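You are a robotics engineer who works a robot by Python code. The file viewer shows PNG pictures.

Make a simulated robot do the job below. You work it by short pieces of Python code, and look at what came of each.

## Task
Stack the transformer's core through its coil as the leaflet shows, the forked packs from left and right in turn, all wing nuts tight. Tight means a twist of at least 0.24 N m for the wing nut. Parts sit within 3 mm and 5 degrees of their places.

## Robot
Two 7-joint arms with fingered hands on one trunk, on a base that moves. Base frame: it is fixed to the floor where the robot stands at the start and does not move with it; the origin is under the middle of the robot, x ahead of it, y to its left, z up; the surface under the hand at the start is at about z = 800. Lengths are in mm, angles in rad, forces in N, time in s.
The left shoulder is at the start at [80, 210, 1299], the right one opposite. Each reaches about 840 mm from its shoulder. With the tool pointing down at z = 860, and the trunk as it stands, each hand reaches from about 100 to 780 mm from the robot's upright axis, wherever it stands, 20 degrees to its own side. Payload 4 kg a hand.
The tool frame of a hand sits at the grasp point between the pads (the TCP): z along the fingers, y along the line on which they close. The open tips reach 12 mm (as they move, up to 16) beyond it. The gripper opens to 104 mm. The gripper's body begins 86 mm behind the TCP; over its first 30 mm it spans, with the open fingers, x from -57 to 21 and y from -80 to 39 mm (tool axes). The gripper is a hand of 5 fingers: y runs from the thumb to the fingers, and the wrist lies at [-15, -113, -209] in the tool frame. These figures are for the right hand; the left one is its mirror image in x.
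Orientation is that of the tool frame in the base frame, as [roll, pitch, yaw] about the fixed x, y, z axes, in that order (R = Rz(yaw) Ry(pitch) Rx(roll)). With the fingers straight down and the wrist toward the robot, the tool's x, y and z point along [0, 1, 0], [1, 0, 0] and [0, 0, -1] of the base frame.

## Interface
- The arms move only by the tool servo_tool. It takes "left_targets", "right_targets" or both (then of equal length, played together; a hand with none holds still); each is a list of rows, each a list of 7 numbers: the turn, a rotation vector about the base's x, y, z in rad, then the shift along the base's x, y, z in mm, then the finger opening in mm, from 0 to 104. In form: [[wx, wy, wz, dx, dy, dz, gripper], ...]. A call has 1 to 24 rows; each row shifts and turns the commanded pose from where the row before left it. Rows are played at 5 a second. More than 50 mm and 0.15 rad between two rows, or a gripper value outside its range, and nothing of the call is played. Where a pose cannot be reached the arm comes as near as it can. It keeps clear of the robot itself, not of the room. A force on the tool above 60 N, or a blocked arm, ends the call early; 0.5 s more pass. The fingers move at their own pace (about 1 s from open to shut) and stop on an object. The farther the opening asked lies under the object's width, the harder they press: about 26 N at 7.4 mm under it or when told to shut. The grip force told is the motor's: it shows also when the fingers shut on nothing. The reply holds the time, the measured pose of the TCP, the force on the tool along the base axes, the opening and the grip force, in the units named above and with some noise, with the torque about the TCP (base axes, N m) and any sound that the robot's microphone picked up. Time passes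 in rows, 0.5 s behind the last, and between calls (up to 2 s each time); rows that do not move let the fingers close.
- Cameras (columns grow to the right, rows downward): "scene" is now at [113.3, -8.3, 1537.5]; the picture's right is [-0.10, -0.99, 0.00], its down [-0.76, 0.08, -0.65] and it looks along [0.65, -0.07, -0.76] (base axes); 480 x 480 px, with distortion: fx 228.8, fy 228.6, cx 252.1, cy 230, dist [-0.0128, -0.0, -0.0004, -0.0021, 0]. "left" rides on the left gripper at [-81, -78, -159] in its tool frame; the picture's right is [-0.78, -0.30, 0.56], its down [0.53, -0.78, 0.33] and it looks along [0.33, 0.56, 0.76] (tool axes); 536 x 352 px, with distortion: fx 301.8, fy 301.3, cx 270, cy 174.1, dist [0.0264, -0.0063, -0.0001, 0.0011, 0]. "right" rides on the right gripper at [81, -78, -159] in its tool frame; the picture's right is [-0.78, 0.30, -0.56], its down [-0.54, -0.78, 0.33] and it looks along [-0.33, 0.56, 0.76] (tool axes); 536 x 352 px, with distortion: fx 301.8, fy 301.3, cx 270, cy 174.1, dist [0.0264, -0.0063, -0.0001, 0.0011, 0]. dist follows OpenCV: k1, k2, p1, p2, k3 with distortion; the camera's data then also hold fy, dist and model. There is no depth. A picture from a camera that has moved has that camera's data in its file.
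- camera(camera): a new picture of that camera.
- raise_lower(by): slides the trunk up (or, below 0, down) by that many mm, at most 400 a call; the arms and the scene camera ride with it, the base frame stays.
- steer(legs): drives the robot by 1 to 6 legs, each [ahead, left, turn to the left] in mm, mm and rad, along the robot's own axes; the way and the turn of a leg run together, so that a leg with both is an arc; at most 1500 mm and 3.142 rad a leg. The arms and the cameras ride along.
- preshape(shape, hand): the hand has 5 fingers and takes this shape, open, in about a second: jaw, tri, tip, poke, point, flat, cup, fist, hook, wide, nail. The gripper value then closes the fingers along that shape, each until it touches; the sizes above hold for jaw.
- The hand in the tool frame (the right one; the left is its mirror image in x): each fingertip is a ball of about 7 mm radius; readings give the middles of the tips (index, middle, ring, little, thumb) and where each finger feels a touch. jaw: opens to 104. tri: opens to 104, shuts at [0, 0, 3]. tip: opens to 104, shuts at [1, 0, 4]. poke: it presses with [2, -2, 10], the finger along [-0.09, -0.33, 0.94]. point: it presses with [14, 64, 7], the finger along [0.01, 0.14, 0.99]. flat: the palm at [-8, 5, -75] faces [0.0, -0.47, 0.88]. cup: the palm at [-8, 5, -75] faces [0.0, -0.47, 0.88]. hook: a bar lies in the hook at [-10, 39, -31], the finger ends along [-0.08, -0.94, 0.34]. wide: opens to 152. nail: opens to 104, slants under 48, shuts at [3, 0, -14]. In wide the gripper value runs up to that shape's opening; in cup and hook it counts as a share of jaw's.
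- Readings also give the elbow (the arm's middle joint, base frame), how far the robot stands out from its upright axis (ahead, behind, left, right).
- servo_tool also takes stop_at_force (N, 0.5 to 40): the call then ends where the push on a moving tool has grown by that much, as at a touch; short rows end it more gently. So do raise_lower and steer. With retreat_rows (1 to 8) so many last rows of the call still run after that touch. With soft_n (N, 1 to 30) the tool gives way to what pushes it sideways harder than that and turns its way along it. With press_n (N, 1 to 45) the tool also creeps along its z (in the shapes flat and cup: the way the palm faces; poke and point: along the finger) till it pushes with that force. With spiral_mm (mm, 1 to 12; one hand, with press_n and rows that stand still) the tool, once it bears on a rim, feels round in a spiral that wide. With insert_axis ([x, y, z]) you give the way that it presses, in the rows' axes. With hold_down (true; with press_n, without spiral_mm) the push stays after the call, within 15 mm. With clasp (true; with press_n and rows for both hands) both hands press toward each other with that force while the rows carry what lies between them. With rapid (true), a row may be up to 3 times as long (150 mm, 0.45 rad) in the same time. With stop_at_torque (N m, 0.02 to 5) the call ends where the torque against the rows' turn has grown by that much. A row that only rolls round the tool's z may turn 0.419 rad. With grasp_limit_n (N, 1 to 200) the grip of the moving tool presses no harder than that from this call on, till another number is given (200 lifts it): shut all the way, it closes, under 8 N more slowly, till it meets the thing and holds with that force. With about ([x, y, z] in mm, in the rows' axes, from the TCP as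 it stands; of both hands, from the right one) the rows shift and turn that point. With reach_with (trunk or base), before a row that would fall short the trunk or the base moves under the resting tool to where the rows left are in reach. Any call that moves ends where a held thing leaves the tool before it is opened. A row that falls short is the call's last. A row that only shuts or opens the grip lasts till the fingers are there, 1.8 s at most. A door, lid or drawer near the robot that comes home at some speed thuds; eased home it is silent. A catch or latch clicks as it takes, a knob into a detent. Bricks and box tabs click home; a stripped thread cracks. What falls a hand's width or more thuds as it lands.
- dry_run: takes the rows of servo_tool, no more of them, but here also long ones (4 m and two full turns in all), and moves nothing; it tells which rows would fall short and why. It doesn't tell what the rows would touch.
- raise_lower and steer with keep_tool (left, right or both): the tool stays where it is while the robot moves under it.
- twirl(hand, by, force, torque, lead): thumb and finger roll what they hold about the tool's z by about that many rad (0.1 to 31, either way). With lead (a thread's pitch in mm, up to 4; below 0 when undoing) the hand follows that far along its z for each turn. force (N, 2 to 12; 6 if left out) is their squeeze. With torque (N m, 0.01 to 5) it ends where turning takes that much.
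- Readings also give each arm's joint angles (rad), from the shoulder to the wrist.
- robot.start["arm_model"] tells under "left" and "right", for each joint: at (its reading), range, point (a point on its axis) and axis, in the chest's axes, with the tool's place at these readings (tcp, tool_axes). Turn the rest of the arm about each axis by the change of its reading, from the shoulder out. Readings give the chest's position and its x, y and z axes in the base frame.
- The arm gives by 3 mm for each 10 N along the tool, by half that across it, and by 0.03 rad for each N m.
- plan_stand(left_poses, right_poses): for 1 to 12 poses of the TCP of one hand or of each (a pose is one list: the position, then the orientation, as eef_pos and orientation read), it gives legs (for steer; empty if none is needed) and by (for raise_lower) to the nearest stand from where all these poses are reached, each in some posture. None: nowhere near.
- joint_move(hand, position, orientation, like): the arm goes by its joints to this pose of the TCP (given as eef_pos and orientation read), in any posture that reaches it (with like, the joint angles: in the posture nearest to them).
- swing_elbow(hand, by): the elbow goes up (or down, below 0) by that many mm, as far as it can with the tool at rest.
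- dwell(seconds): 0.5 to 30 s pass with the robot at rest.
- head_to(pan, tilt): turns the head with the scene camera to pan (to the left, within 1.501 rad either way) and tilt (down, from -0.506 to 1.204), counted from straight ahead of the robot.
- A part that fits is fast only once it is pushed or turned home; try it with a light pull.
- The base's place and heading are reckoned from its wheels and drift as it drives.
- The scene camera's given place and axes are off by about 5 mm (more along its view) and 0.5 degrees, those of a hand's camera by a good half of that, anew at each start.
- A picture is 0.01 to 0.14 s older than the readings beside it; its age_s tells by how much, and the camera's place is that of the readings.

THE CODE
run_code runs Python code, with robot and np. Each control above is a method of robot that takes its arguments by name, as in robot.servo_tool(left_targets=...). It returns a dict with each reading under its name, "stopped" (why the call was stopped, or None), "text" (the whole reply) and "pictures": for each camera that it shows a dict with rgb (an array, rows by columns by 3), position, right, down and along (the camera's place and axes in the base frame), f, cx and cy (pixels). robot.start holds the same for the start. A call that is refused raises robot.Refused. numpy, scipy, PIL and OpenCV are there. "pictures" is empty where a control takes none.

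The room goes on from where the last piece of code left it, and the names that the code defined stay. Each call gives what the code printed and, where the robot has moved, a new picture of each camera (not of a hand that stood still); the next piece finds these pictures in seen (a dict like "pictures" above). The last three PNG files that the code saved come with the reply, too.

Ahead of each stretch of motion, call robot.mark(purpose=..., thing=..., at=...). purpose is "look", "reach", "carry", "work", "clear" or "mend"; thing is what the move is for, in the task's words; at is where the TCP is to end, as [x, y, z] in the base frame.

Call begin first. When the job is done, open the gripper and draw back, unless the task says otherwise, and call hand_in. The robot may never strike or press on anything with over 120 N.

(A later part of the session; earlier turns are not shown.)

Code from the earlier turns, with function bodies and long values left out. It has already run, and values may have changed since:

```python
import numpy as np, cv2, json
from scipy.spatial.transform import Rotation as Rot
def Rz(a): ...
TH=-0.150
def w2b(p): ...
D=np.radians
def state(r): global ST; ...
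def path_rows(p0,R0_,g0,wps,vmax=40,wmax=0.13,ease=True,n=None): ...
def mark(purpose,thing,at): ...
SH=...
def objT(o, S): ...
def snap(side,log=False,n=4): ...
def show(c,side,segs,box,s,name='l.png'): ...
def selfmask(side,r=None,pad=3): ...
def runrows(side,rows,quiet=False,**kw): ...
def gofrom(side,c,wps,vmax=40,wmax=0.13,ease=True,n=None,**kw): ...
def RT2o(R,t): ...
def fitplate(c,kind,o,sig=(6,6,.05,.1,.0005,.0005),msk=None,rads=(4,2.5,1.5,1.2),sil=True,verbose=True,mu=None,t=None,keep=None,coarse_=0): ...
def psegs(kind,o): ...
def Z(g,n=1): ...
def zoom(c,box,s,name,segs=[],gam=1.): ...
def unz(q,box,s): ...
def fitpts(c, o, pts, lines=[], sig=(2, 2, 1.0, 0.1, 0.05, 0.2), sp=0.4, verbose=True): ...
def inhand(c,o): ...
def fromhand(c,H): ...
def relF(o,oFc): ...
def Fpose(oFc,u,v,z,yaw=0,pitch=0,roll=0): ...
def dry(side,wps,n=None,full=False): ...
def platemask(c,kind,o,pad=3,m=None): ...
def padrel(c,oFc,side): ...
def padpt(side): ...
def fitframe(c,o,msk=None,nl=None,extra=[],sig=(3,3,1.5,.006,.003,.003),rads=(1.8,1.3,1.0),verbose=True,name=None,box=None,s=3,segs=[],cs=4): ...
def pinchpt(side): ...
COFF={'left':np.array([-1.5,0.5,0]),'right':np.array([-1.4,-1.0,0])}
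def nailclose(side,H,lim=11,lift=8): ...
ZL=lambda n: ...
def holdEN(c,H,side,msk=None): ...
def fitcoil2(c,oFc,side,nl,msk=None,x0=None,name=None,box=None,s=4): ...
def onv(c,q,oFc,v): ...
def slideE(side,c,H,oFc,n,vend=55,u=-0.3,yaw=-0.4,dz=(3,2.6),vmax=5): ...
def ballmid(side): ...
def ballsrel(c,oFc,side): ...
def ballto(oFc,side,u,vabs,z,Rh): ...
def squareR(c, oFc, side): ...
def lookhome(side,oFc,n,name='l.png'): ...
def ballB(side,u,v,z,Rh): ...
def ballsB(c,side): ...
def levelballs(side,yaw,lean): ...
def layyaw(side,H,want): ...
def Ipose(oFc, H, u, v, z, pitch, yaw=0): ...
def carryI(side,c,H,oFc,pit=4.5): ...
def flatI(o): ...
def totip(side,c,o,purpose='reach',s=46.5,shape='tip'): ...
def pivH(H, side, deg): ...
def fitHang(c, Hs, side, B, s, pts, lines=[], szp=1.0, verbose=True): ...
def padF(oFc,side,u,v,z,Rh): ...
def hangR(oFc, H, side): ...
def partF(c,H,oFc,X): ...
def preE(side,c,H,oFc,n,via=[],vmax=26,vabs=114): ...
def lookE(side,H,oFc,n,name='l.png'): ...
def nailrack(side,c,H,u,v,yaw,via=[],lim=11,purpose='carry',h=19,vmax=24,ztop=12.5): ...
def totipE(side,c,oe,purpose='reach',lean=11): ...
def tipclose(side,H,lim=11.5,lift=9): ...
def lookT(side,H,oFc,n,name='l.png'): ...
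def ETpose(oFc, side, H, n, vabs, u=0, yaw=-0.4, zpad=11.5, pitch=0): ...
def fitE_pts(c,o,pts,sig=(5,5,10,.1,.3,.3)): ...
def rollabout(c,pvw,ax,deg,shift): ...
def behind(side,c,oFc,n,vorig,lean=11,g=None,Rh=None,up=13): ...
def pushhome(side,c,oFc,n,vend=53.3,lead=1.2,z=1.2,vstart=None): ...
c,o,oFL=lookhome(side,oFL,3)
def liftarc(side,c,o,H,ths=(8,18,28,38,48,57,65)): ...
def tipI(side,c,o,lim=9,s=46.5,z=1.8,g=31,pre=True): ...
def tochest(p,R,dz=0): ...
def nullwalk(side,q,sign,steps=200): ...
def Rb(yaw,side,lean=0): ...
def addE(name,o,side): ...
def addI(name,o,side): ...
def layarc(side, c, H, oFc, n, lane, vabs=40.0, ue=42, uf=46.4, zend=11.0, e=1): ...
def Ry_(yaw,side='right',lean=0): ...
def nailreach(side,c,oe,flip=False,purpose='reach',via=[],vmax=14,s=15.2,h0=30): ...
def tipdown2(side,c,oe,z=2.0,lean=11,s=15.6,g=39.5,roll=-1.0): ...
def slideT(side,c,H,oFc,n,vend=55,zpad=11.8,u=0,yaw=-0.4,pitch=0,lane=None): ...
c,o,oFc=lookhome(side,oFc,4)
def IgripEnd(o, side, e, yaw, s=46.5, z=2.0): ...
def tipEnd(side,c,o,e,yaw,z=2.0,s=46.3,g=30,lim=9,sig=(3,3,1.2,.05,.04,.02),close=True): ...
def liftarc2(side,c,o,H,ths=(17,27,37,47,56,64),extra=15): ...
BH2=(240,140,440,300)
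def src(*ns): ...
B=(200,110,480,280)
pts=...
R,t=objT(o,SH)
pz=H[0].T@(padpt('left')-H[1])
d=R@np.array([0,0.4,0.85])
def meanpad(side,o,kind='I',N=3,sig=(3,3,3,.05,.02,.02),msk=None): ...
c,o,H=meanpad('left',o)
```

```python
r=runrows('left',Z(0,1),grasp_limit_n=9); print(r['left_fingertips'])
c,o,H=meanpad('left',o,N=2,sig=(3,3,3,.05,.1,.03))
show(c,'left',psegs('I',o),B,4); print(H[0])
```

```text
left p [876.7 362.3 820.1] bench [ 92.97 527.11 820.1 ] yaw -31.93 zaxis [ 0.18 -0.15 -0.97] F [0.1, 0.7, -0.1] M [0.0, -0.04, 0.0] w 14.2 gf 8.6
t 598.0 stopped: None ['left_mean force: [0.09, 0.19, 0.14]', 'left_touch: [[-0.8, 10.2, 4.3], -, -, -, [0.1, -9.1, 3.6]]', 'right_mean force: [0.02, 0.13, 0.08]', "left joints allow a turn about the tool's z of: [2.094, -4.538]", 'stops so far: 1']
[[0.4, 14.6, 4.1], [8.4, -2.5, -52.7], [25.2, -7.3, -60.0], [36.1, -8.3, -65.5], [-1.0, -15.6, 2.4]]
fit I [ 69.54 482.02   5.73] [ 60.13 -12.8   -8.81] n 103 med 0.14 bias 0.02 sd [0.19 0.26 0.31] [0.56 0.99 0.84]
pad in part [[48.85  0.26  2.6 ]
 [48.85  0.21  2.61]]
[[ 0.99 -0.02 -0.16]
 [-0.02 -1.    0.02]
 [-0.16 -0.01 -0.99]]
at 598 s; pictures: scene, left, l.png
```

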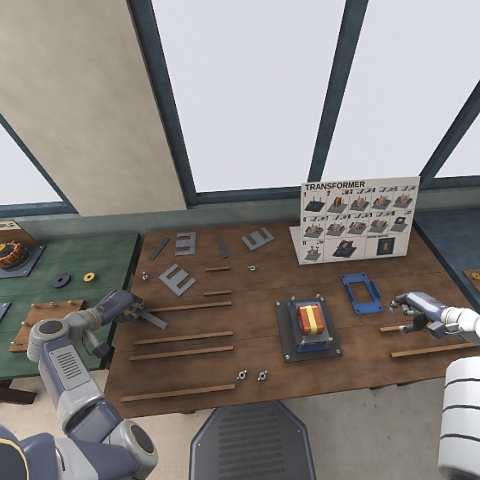

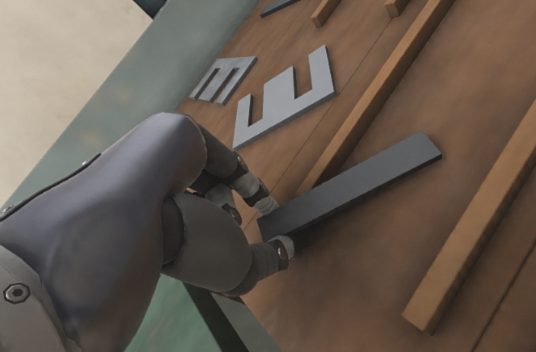

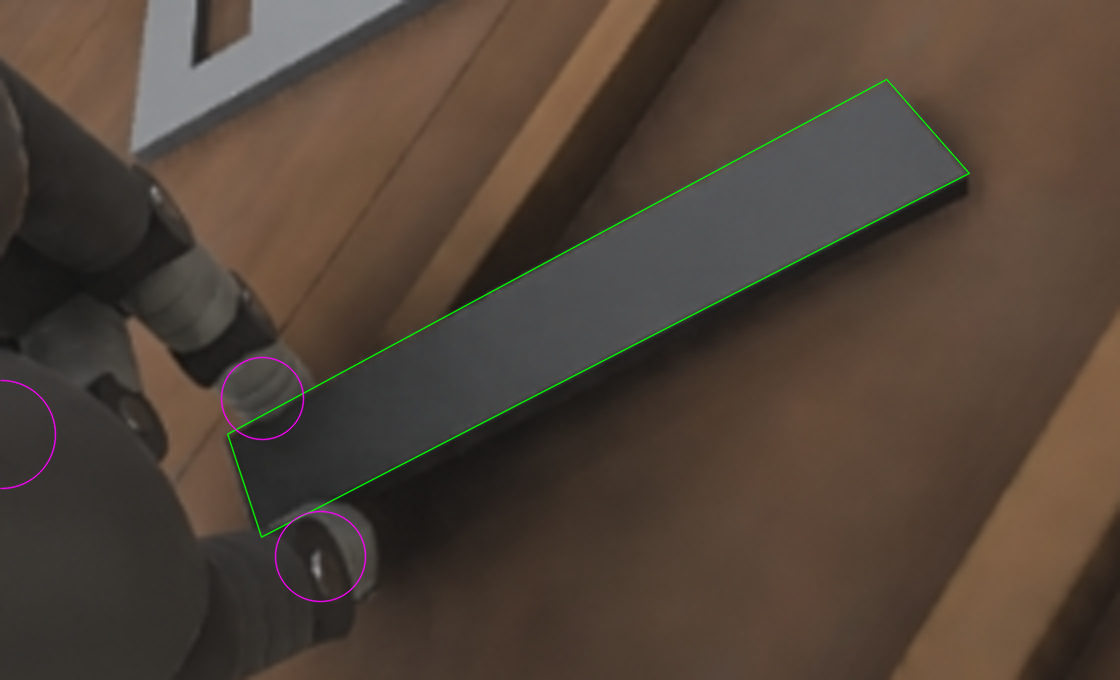

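```python
wps=liftarc2('left',c,o,H)
print([w2b(w[0]) for w in wps])
mark('carry','straight pack',wps[-1][0])
r=gofrom('left',c,wps,vmax=10); print(r['left_fingertips'])
c=snap('left'); zoom(c,BH2,5,'l.png',gam=.8)
```

```text
[array([ 90.56, 522.86, 833.87]), array([ 87.38, 516.55, 850.87]), array([ 82.83, 507.76, 866.31]), array([ 76.85, 496.9 , 879.74]), array([ 70.57, 485.52, 889.77]), array([ 64.41, 474.35, 896.85]), array([ 61.03, 468.22, 911.85])]
left p [835.9 309.8 913. ] bench [ 60.48 469.11 913.  ] yaw -28.69 zaxis [ 0.  0. -1.] F [-0.7, -0.4, -0.9] M [0.03, -0.02, -0.02] w 13.6 gf 8.8
t 601.5 stopped: None ['left_touch: [[0.3, 9.7, 3.9], -, -, -, [-0.6, -9.4, 3.1]]', "left joints allow a turn about the tool's z of: [0.873, -2.094]", 'stops so far: 1']
[[0.4, 14.6, 4.1], [7.6, -2.5, -59.1], [24.7, -3.6, -65.4], [37.7, -5.6, -71.2], [-1.0, -15.6, 2.4]]
at 602 s; pictures: scene, left, l.png
```

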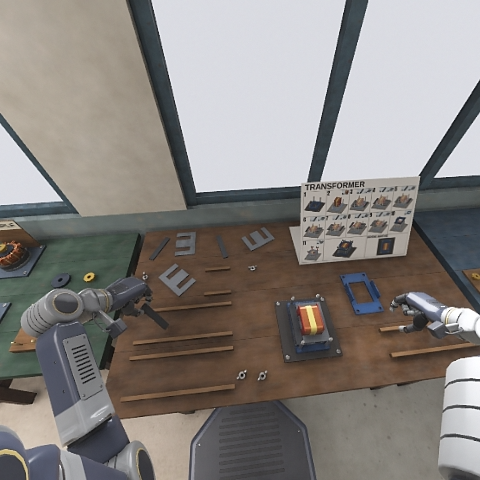

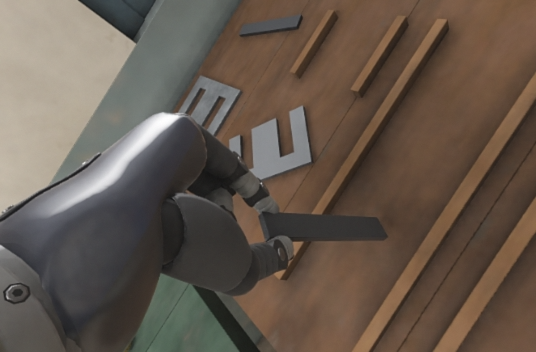

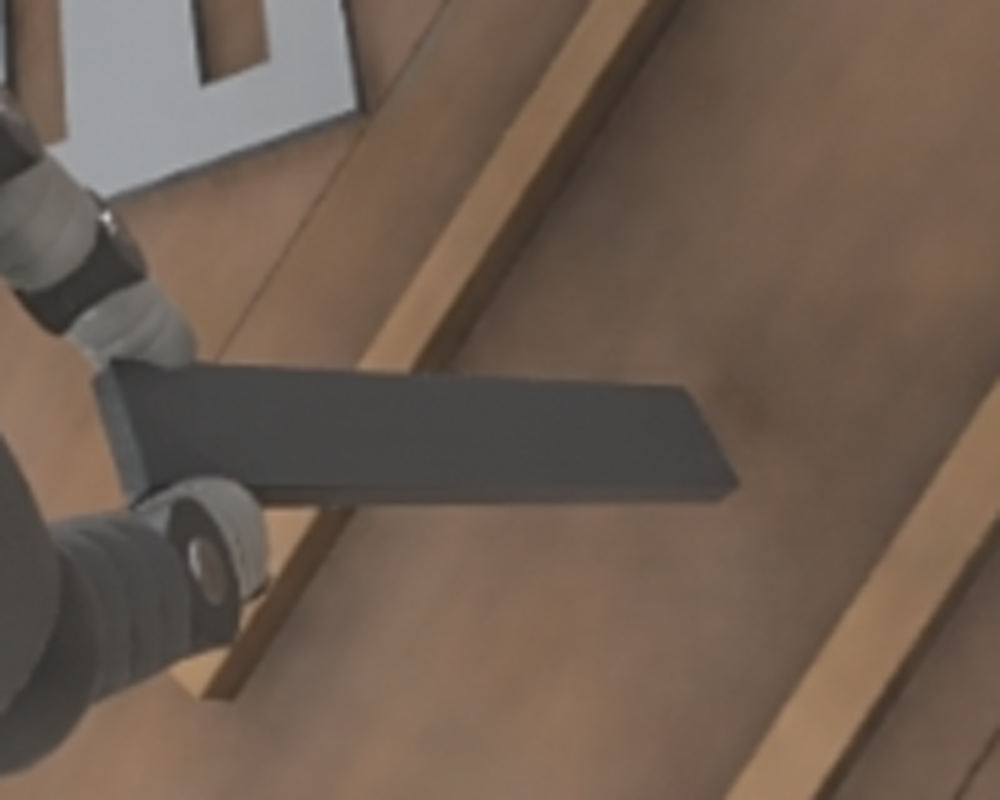

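```python
H3=H
Hs=pivH(H,'left',-50); print(Hs[0][:,0])
pts=[((-57.15,-9.5,6),(685,386)),((-57.15,9.5,6),(738,484)),((-57.15,9.5,0),(717,500)),((57.15,-9.5,6),(112,361)),((57.15,-9.5,0),(94,378)),((57.15,9.5,6),(149,492)),((57.15,9.5,0),(130,505))]
H=fitHang(c,Hs,'left',BH2,5,pts)
o=fromhand(c,H); zoom(c,BH2,5,'l.png',segs=psegs('I',o),gam=.8)
print(oFL,oFc)
Rh=hangR(oFL,H,'left')
arc=layarc('left',c,H,oFL,5,-1,vabs=40,ue=42,uf=48.5,zend=13,e=-1)
print([w2b(a[0]) for a in arc[:2]])
```

```text
[ 0.51 -0.02 -0.86]
res [ 0.2 -0.5  0.5  0.1 -0.6  0.4  0.2 -1.  -0.4  0.5  0.5 -0.7 -0.3  1.3] pad in I [50.04  0.62  3.54] long axis (tool) [ 0.42  0.03 -0.91] hang -65.4 width axis [ 0.03 -1.   -0.02]
[-0.52  4.45 -0.94  0.01 -0.   -0.  ] [ 0.55  5.35 -1.1   0.01 -0.   -0.01]
[[  3.9 151.2]
 [ -4.5 145.9]
 [-14.8 140.5]
 [-24.6 134.1]
 [-33.6 126.8]
 [-41.8 118.7]
 [-48.2 109.8]
 [-48.2 100.2]
 [-48.2  90.1]
 [-48.2  79.5]
 [-48.5  62.1]] -39.381397851286835
[array([ -2.99, -34.21, 953.86]), array([  5.4 , -34.15, 948.59])]
at 602 s; pictures: l.png
```

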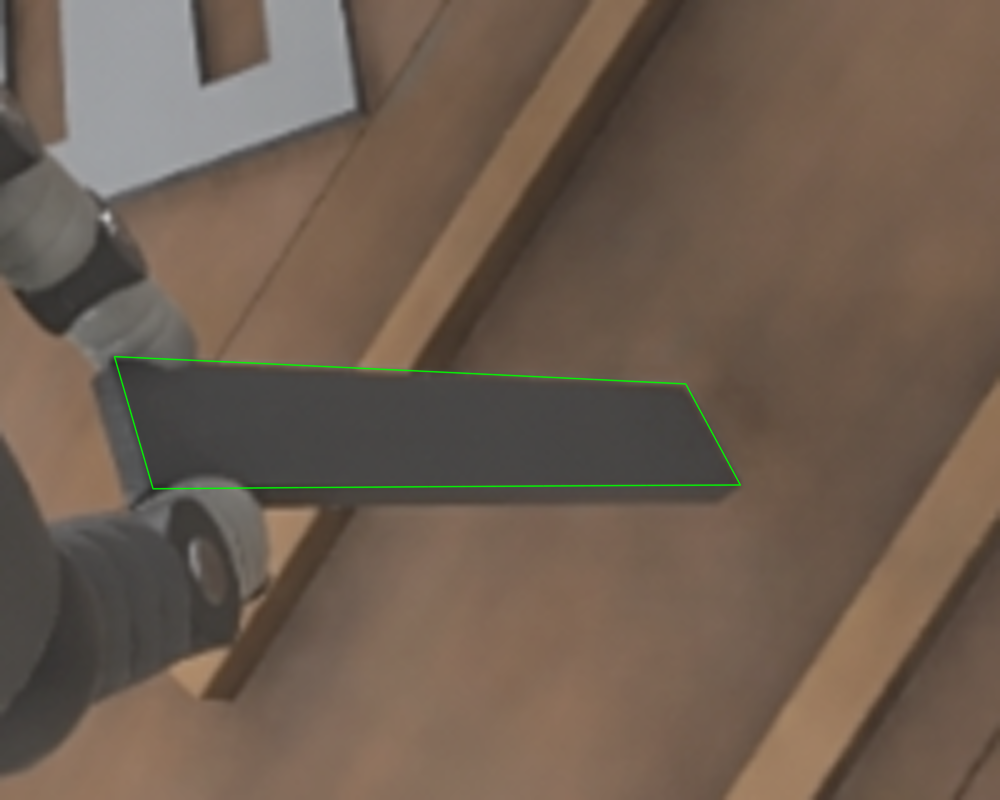

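```python
oFL=oFc.copy()
Rh=hangR(oFL,H,'left'); c=snap('left')
def Rmid(Ra,Rb,a): return Rot.from_rotvec(a*Rot.from_matrix(Rb@Ra.T).as_rotvec()).as_matrix()@Ra
wps=[(c['hp']+[0,0,25]+Rz(TH)@np.array([-2,-15,0]),Rmid(c['hR'],Rh,.08),0),(padF(oFL,'left',25,250,185,Rh),Rmid(c['hR'],Rh,.7),0),(padF(oFL,'left',2,90,207,Rh),Rh,0),(padF(oFL,'left',-4,-30,207,Rh),Rh,0),(padF(oFL,'left',-6,-49,198,Rh),Rh,0),(padF(oFL,'left',-6,-50,ZL(5)+116,Rh),Rh,0)]
arc=layarc('left',c,H,oFL,5,-1,vabs=40,ue=42,uf=49.5,zend=13,e=-1)
dry('left',wps+[arc[0],arc[4],arc[-1]])
rows=path_rows(c['hp'],c['hR'],0,wps,vmax=29,wmax=.1); print(len(rows))
```

```text
[[  4.2 151.3]
 [ -4.2 146. ]
 [-14.5 140.7]
 [-24.3 134.4]
 [-33.3 127.1]
 [-41.5 119. ]
 [-48.9 110.1]
 [-49.2 100.5]
 [-49.2  90.4]
 [-49.2  79.8]
 [-49.5  62.1]] -39.381397851286835
every row is in reach
21
at 602 s; pictures: scene
```

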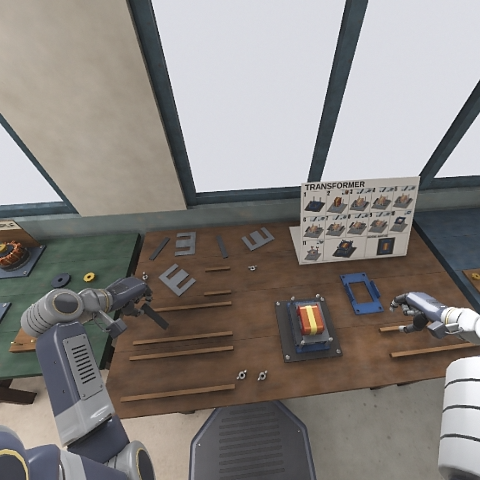

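```python
c=snap('left')
wps=[(c['hp']+[0,0,25]+Rz(TH)@np.array([-2,-15,0]),Rmid(c['hR'],Rh,.08),0),(padF(oFL,'left',25,250,185,Rh),Rmid(c['hR'],Rh,.7),0),(padF(oFL,'left',4,90,207,Rh),Rh,0),(padF(oFL,'left',0,-32,207,Rh),Rh,0),(padF(oFL,'left',-1,-49,198,Rh),Rh,0),(padF(oFL,'left',-1,-50,ZL(5)+116,Rh),Rh,0)]
mark('carry','straight pack',arc[-1][0])
r=gofrom('left',c,wps,vmax=27,wmax=.1)
c=snap('left'); o=fromhand(c,H)
oFL=fitframe(c,oFL,platemask(c,'I',o,pad=8,m=selfmask('left')),nl=5,cs=7,name='f.png',box=(136,0,536,352),s=3,segs=psegs('I',o))
zoom(c,BH2,5,'l.png',gam=.8)
```

```text
left p [ 698.4 -187.7  966.8] bench [ -1.13 -43.36 966.8 ] yaw -88.01 zaxis [ 0.01 -0.03 -1.  ] F [-0.5, -0.3, -0.3] M [0.0, 0.0, 0.02] w 13.6 gf 9.1
t 607.3 stopped: None ['left_touch: [[-0.6, 9.4, 3.1], -, -, -, [0.7, -9.4, 2.6]]', "left joints allow a turn about the tool's z of: [1.396, -2.618]", 'stops so far: 1']
frame [-2.01  8.03  0.61] [ 0.71 -0.04 -0.27] n 169 / 191 med 0.16 sd [0.08 0.13 0.4 ]
at 607 s; pictures: scene, left, f.png, l.png
```

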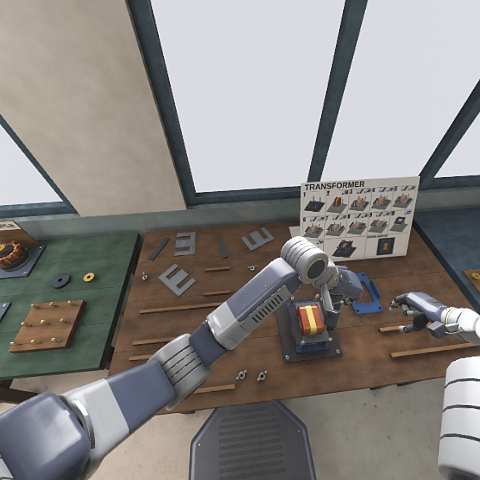

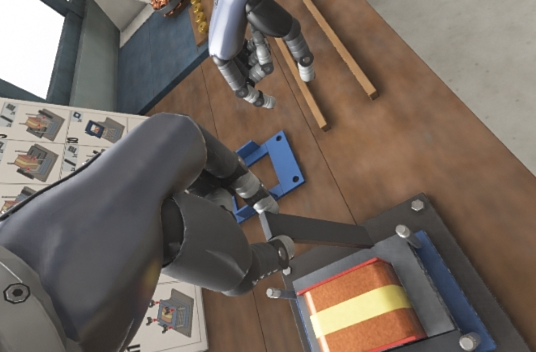

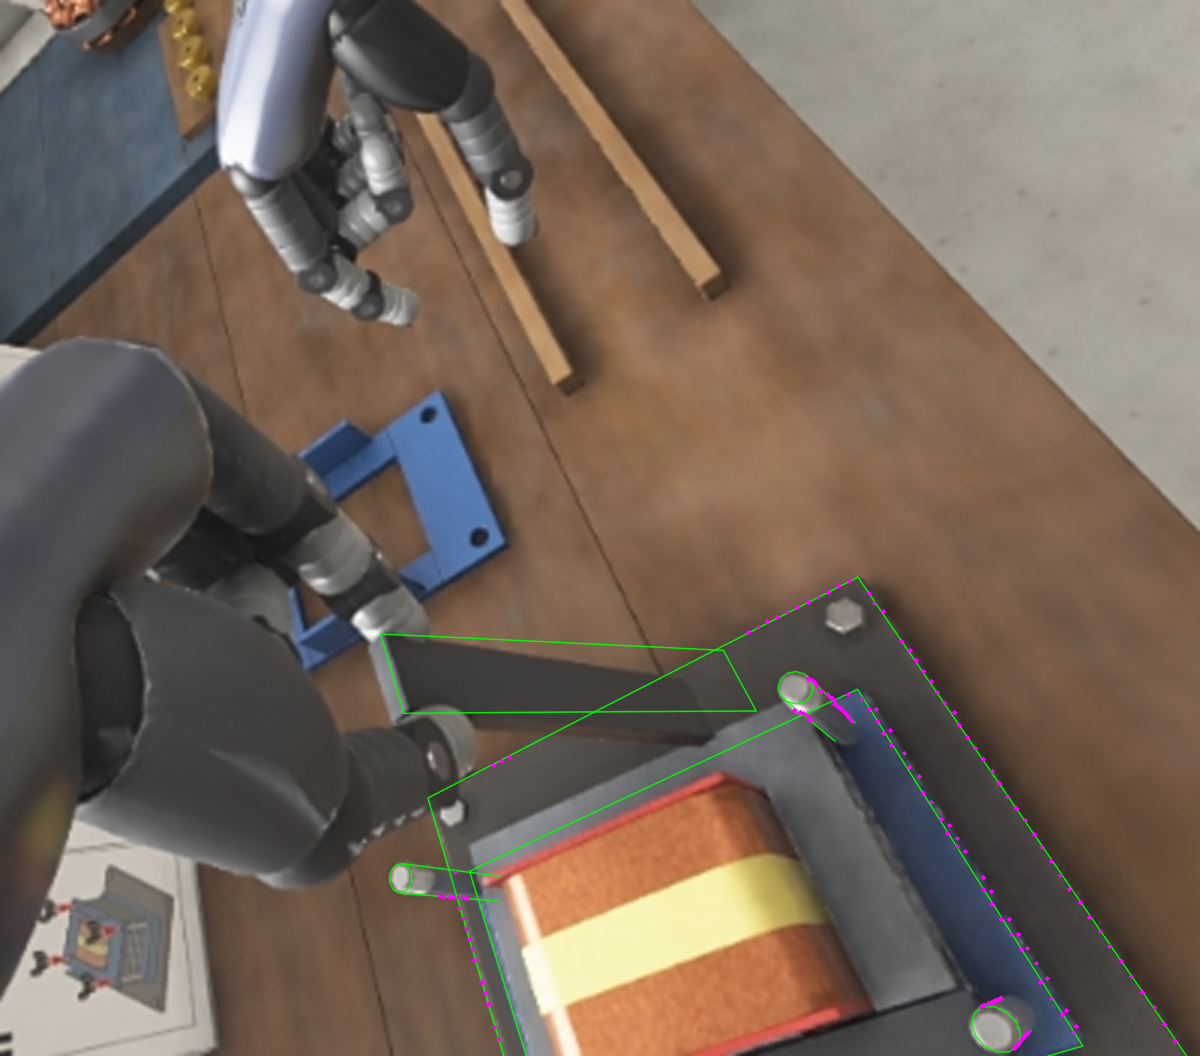

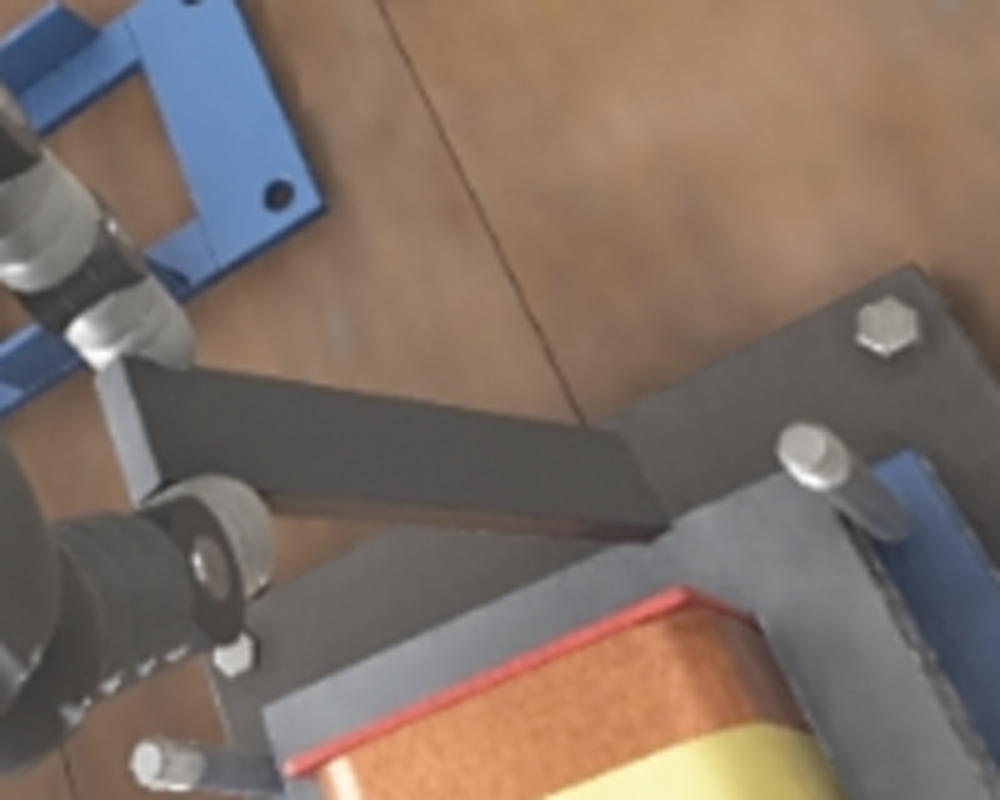

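```python
pts=[((-57.15,-9.5,6),(616,431)),((-57.15,9.5,6),(673,524)),((-57.15,9.5,0),(650,542)),((57.15,-9.5,6),(122,356)),((57.15,-9.5,0),(96,374)),((57.15,9.5,6),(163,484)),((57.15,9.5,0),(136,502))]
H=fitHang(c,pivH(H,'left',-10),'left',BH2,5,pts)
o=fromhand(c,H); zoom(c,BH2,5,'l.png',segs=psegs('I',o),gam=.8)
oFL=fitframe(c,oFL,platemask(c,'I',o,pad=4,m=selfmask('left')),nl=5,cs=2)
print('pad',padrel(c,oFL,'left'))
for X in [(-57.15,-9.5,0),(-57.15,9.5,0),(57.15,-9.5,0),(57.15,9.5,0)]: print(X,partF(c,H,oFL,X))
print(fitcoil2(c,oFL,'left',5,name='f.png',box=(236,180,536,352),s=4))
```

```text
res [ 0.7 -0.4  0.   0.2 -0.7  0.2 -0.2 -0.7 -0.2  0.8  0.3 -0.7  0.   0.7] pad in I [50.83  0.88  3.53] long axis (tool) [ 0.28  0.03 -0.96] hang -73.8 width axis [-0.02 -1.   -0.04]
frame [-1.97  8.04  0.77] [ 0.7   0.03 -0.22] n 164 / 175 med 0.13 sd [0.08 0.12 0.37]
pad [ -1.94 -51.27 162.42]
(-57.15, -9.5, 0) [-28.07 -61.85  57.61]
(-57.15, 9.5, 0) [-28.83 -42.87  57.76]
(57.15, -9.5, 0) [  3.62 -61.48 167.43]
(57.15, 9.5, 0) [  2.86 -42.49 167.58]
coil [-0.43  0.54 -1.   88.19 36.91 27.58] n 99 med 0.18 sd [0.23 0.12 0.21 0.63 0.15 0.09]
[-0.43  0.54 -1.   88.19 36.91 27.58]
at 607 s; pictures: l.png, f.png
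```

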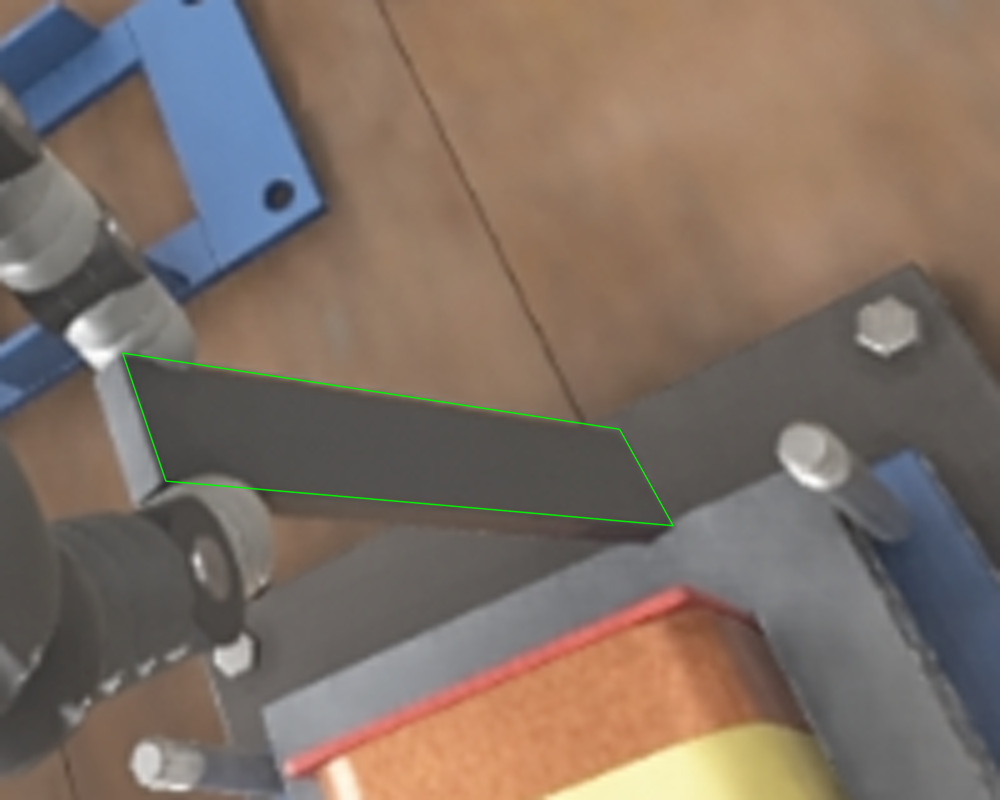

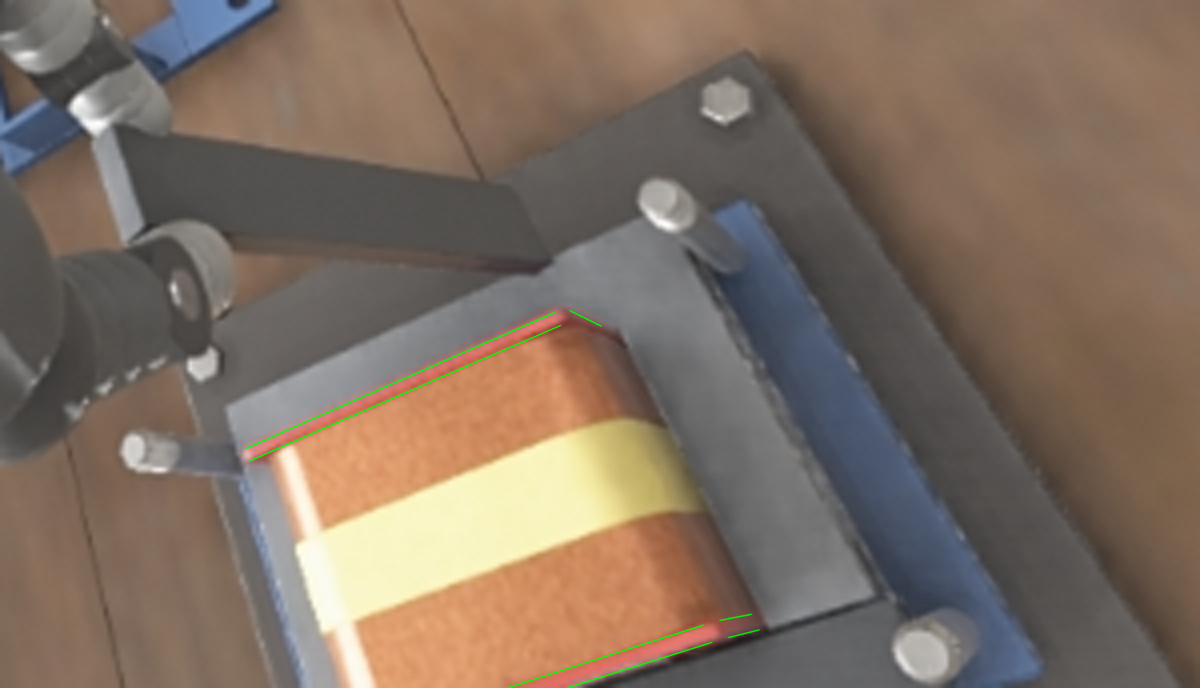

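```python
arc=layarc('left',c,H,oFL,5,-1,vabs=39.7,ue=42,uf=49.8,zend=14,e=-1)
mark('carry','straight pack',arc[-1][0])
r=gofrom('left',c,arc,vmax=12)
c=snap('left'); print('pad',padrel(c,oFL,'left'))
zoom(c,(236,150,456,330),5,'l.png',gam=.8)
```

```text
[[ 18.6 156.9]
 [  9.9 152.3]
 [ -1.2 148.5]
 [-11.8 143.5]
 [-21.8 137.5]
 [-31.2 130.5]
 [-39.8 122.6]
 [-47.5 113.9]
 [-49.5 104.5]
 [-49.5  94.5]
 [-49.5  84. ]
 [-49.8  63.1]] -38.81863150970477
left p [ 751.2 -182.7  867.6] bench [ 50.33 -30.52 867.6 ] yaw -90.3 zaxis [ 0.   -0.04 -1.  ] F [0.4, 1.0, -1.2] M [-0.01, 0.0, 0.01] w 10.0 gf 4.3
t 610.6 stopped: None ['left_touch: [[-0.9, 15.0, -23.5], -, -, -, -]', "left joints allow a turn about the tool's z of: [0.873, -2.269]", 'stops so far: 1']
pad [ 53.51 -40.07  62.68]
at 611 s; pictures: scene, left, l.png
```

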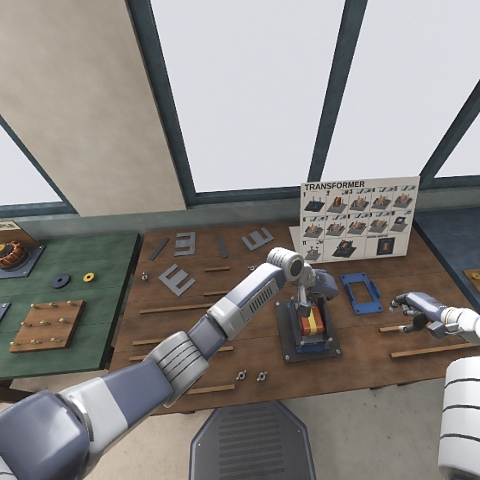

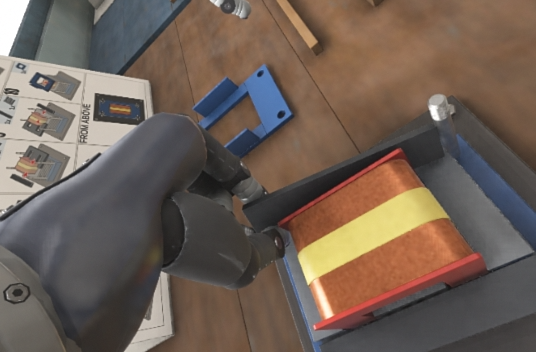

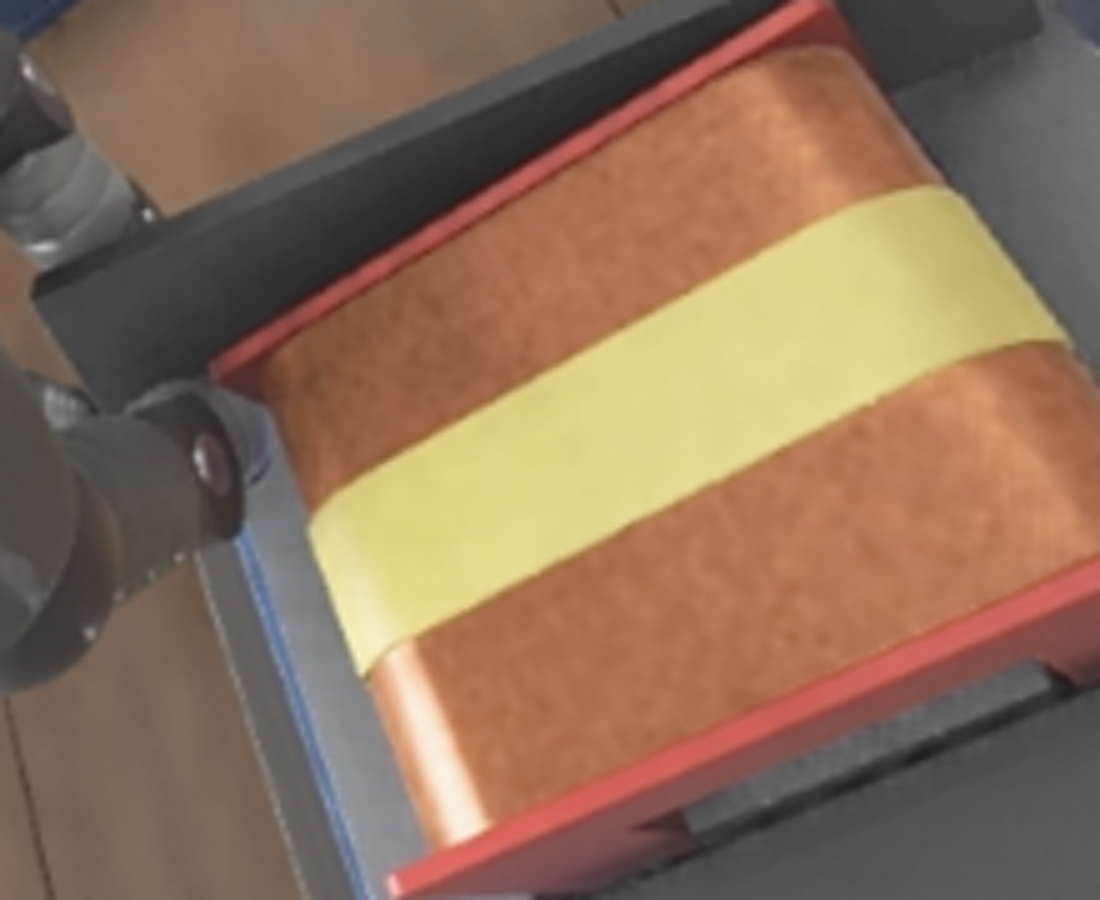

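```python
B=(220,80,470,280)
print(r['left_fingertips'])
oFL2=fitframe(c,oFL,selfmask('left'),nl=5,cs=5,name='f.png',box=(136,0,536,352),s=3)
print('pad',padrel(c,oFL2,'left')); print(ballsrel(c,oFL2,'left'))
zoom(c,B,5,'l.png',gam=.6)
cr=snap('right'); zoom(cr,(0,0,536,352),2,'r.png',gam=.8)
```

```text
[[-1.7, 5.0, 2.0], [7.6, -2.5, -59.1], [24.7, -3.6, -65.4], [37.7, -5.6, -71.2], [-1.3, -6.9, 1.2]]
frame [ 1.36  7.55 -0.02] [ 0.65 -0.04 -0.37] n 84 / 113 med 0.12 sd [0.09 0.32 0.24]
pad [ 50.4  -39.58  63.3 ]
[[ 48.6  -45.    64.98]
 [ 49.2  -33.09  65.39]]
at 611 s; pictures: f.png, l.png, r.png
```

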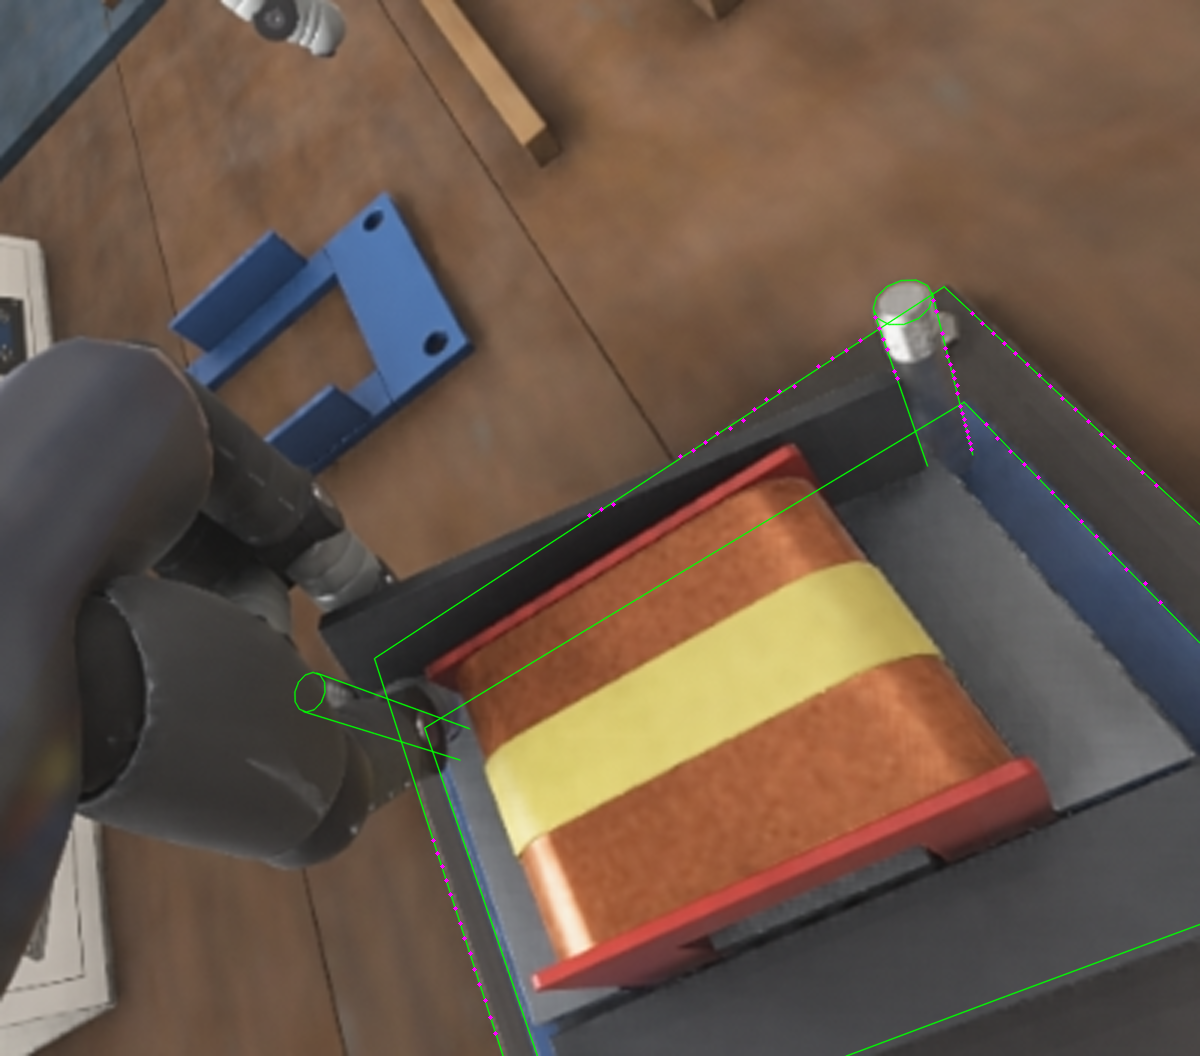

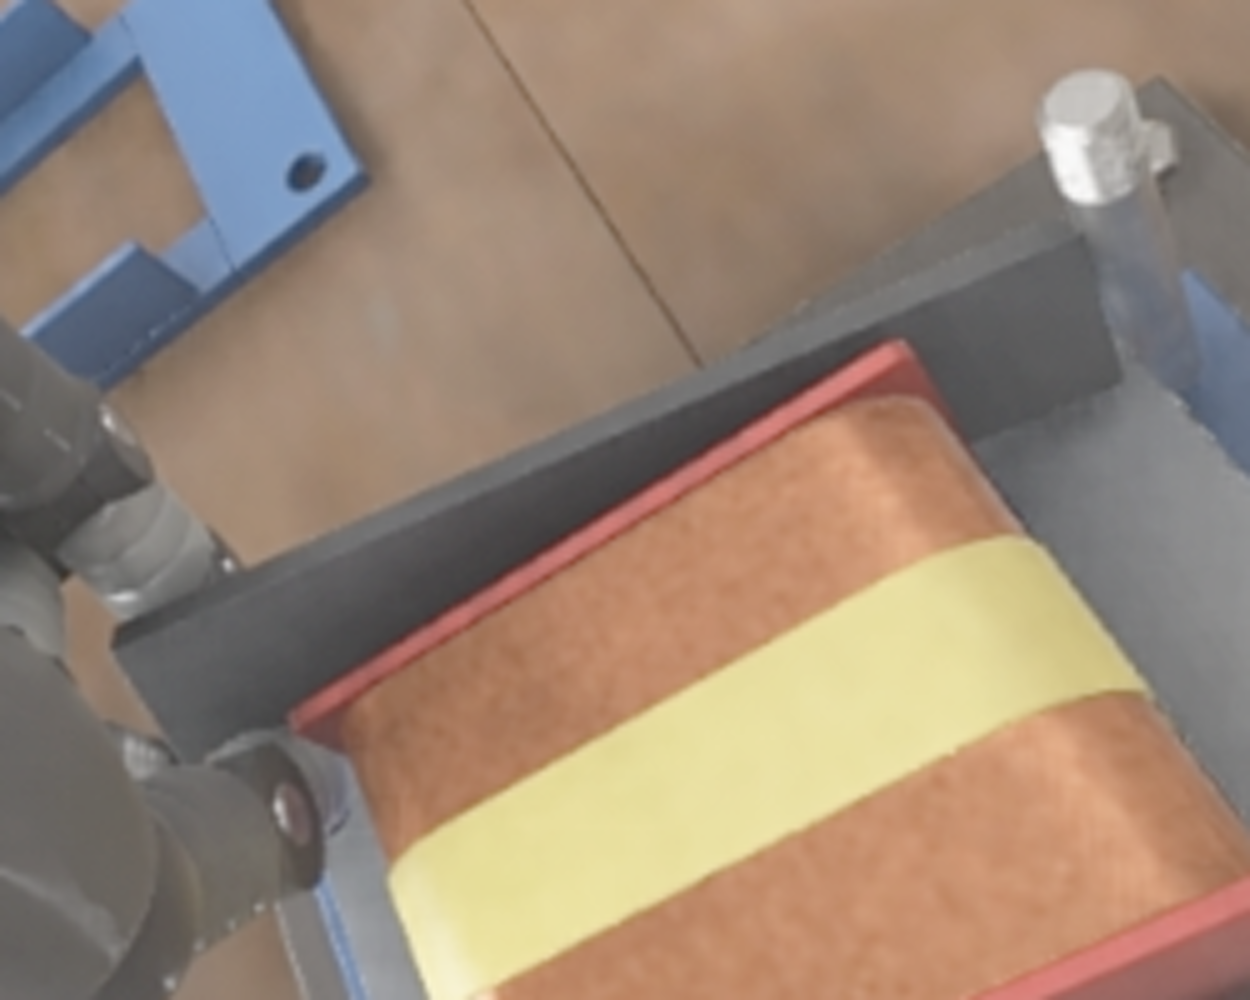

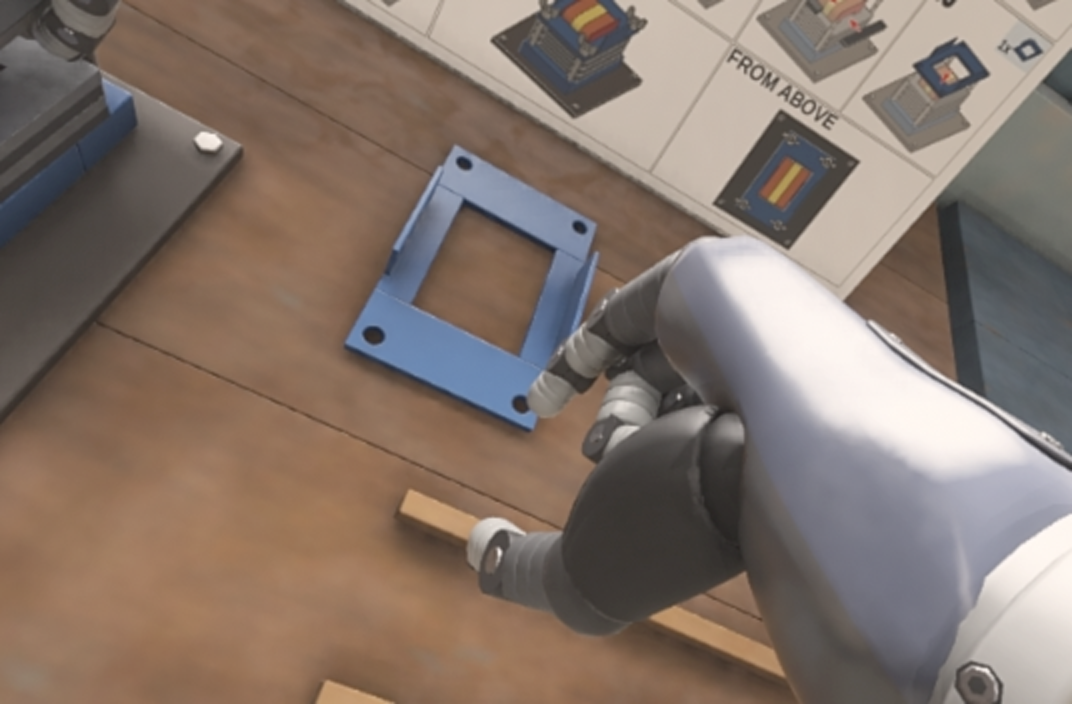

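```python
oFL=oFL2
pts=[((57.15,-9.5,6),unz((110,655),B,5)),((57.15,-9.5,0),unz((117,628),B,5)),((-57.15,-9.5,6),unz((1083,238),B,5)),((-57.15,9.5,6),unz((1120,380),B,5))]
lines=[((57.15,-9.5,6),(57.15,9.5,6),unz((180,760),B,5)),((57.15,-9.5,0),(-57.15,-9.5,0),unz((700,367),B,5)),((57.15,9.5,6),(-57.15,9.5,6),unz((975,440),B,5)),((57.15,9.5,6),(-57.15,9.5,6),unz((280,730),B,5))]
o0=RT2o(*Fpose(oFL,0,-40,68,0,-10,-80))
o_=fitpts(c,o0,pts,lines,sig=(10,10,10,.5,.6,.5))
R,t=objT(o_,SH); RF,tF=objT(oFL,SH)
for X in [(x,y,z) for x in (-57.15,57.15) for y in (-9.5,9.5) for z in (0,6)]: print(X,RF.T@(R@np.array(X)+t-tF))
print(relF(o_,oFL))
zoom(c,B,5,'l.png',gam=.6,segs=psegs('I',o_))
```

```text
fit [  1.11 -34.34  67.26] [-10.97 -60.41 -15.87] res [ 0.3  0.3 -0.6 -0.1 -0.  -0.8 -0.2  0.4  0.3 -0.6 -0.2  0.3]
(-57.15, -9.5, 0) [-58.06 -42.59  62.9 ]
(-57.15, -9.5, 6) [-58.33 -37.28  65.68]
(-57.15, 9.5, 0) [-53.8  -33.83  46.58]
(-57.15, 9.5, 6) [-54.07 -28.52  49.36]
(57.15, -9.5, 0) [ 53.22 -50.04  87.93]
(57.15, -9.5, 6) [ 52.95 -44.73  90.71]
(57.15, 9.5, 0) [ 57.47 -41.28  71.62]
(57.15, 9.5, 6) [ 57.2  -35.97  74.4 ]
[ -0.29 -41.94  67.26  -3.83 -12.65 -61.65]
at 611 s; pictures: l.png
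```

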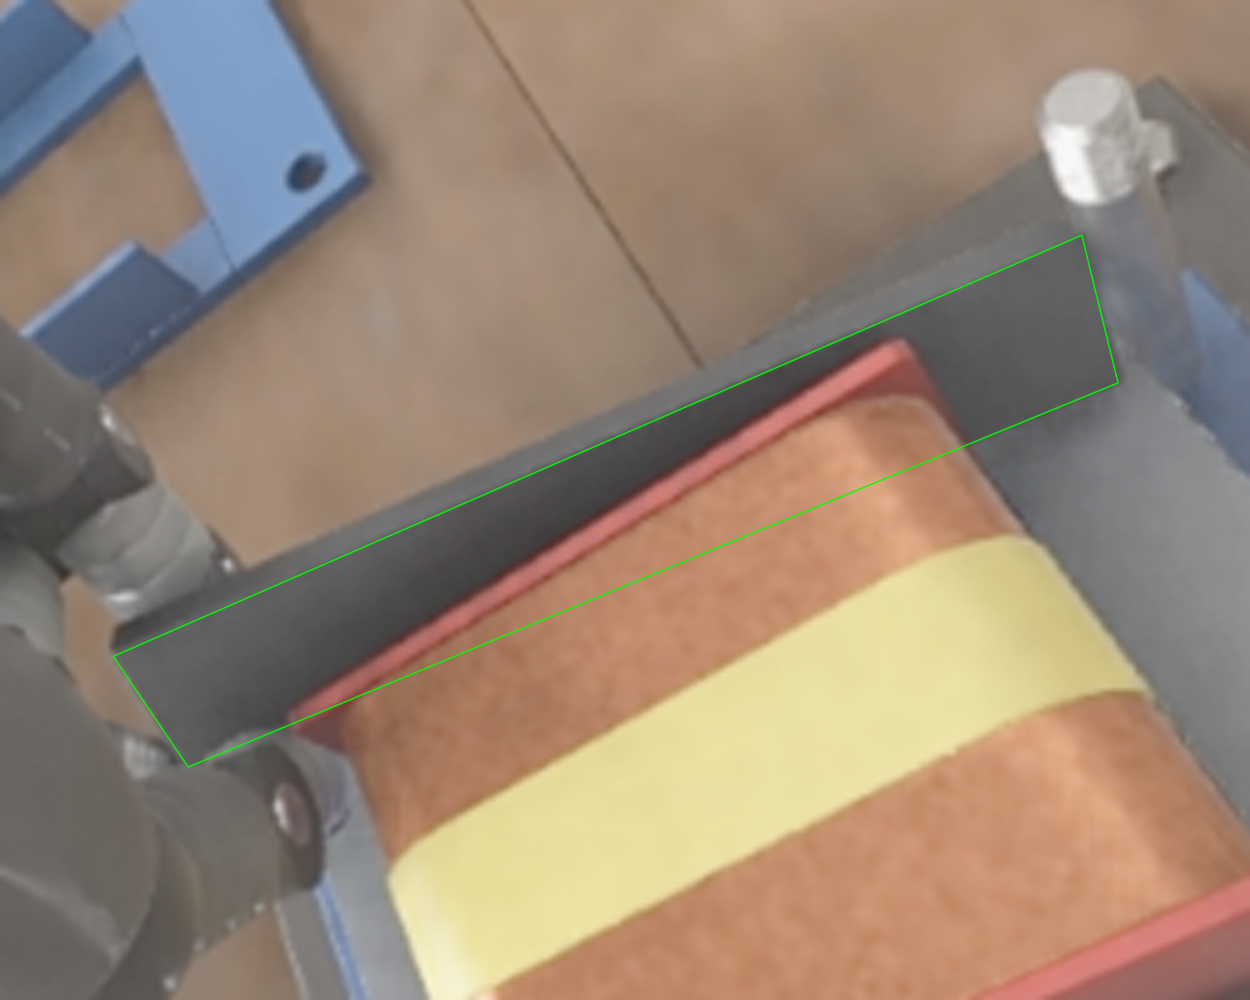

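```python
RF,tF=objT(oFL,SH)
d=RF@np.array([-0.3,4,-3.2]); mark('mend','straight pack',c['hp']+d)
r=runrows('left',[[0,0,0,*map(float,d*.6),0.],[0,0,0,*map(float,d*.4),0.]]+Z(0,1)+Z(8,1)+Z(15,1)+Z(23,1))
c=snap('left'); zoom(c,B,5,'l.png',gam=.6); print(r['left_fingertips'])
oFL=fitframe(c,oFL,selfmask('left'),nl=5,cs=3); print(ballsrel(c,oFL,'left'))
```

```text
left p [ 752.5 -177.4  865.1] bench [ 50.82 -25.09 865.1 ] yaw -90.3 zaxis [ 0.   -0.04 -1.  ] F [-0.3, 0.1, -0.3] M [0.01, 0.01, -0.02] w 21.4 gf 0.0
t 612.3 stopped: None ['left_mean force: [0.13, -0.02, -0.32]', 'left_touch: [[-0.7, 11.9, 3.1], -, -, -, -]', 'right_mean force: [0.2, 0.03, 0.03]', "left joints allow a turn about the tool's z of: [0.873, -2.269]", 'stops so far: 1']
[[0.1, 18.2, 4.0], [9.1, -3.0, -46.8], [25.5, -9.0, -56.1], [36.2, -8.7, -62.5], [-0.6, -18.8, 2.8]]
frame [0.95 7.02 0.58] [ 0.59 -0.03 -0.37] n 110 / 124 med 0.11 sd [0.08 0.14 0.21]
[[ 49.56 -53.32  60.46]
 [ 49.45 -16.29  60.46]]
at 613 s; pictures: scene, left, l.png
```

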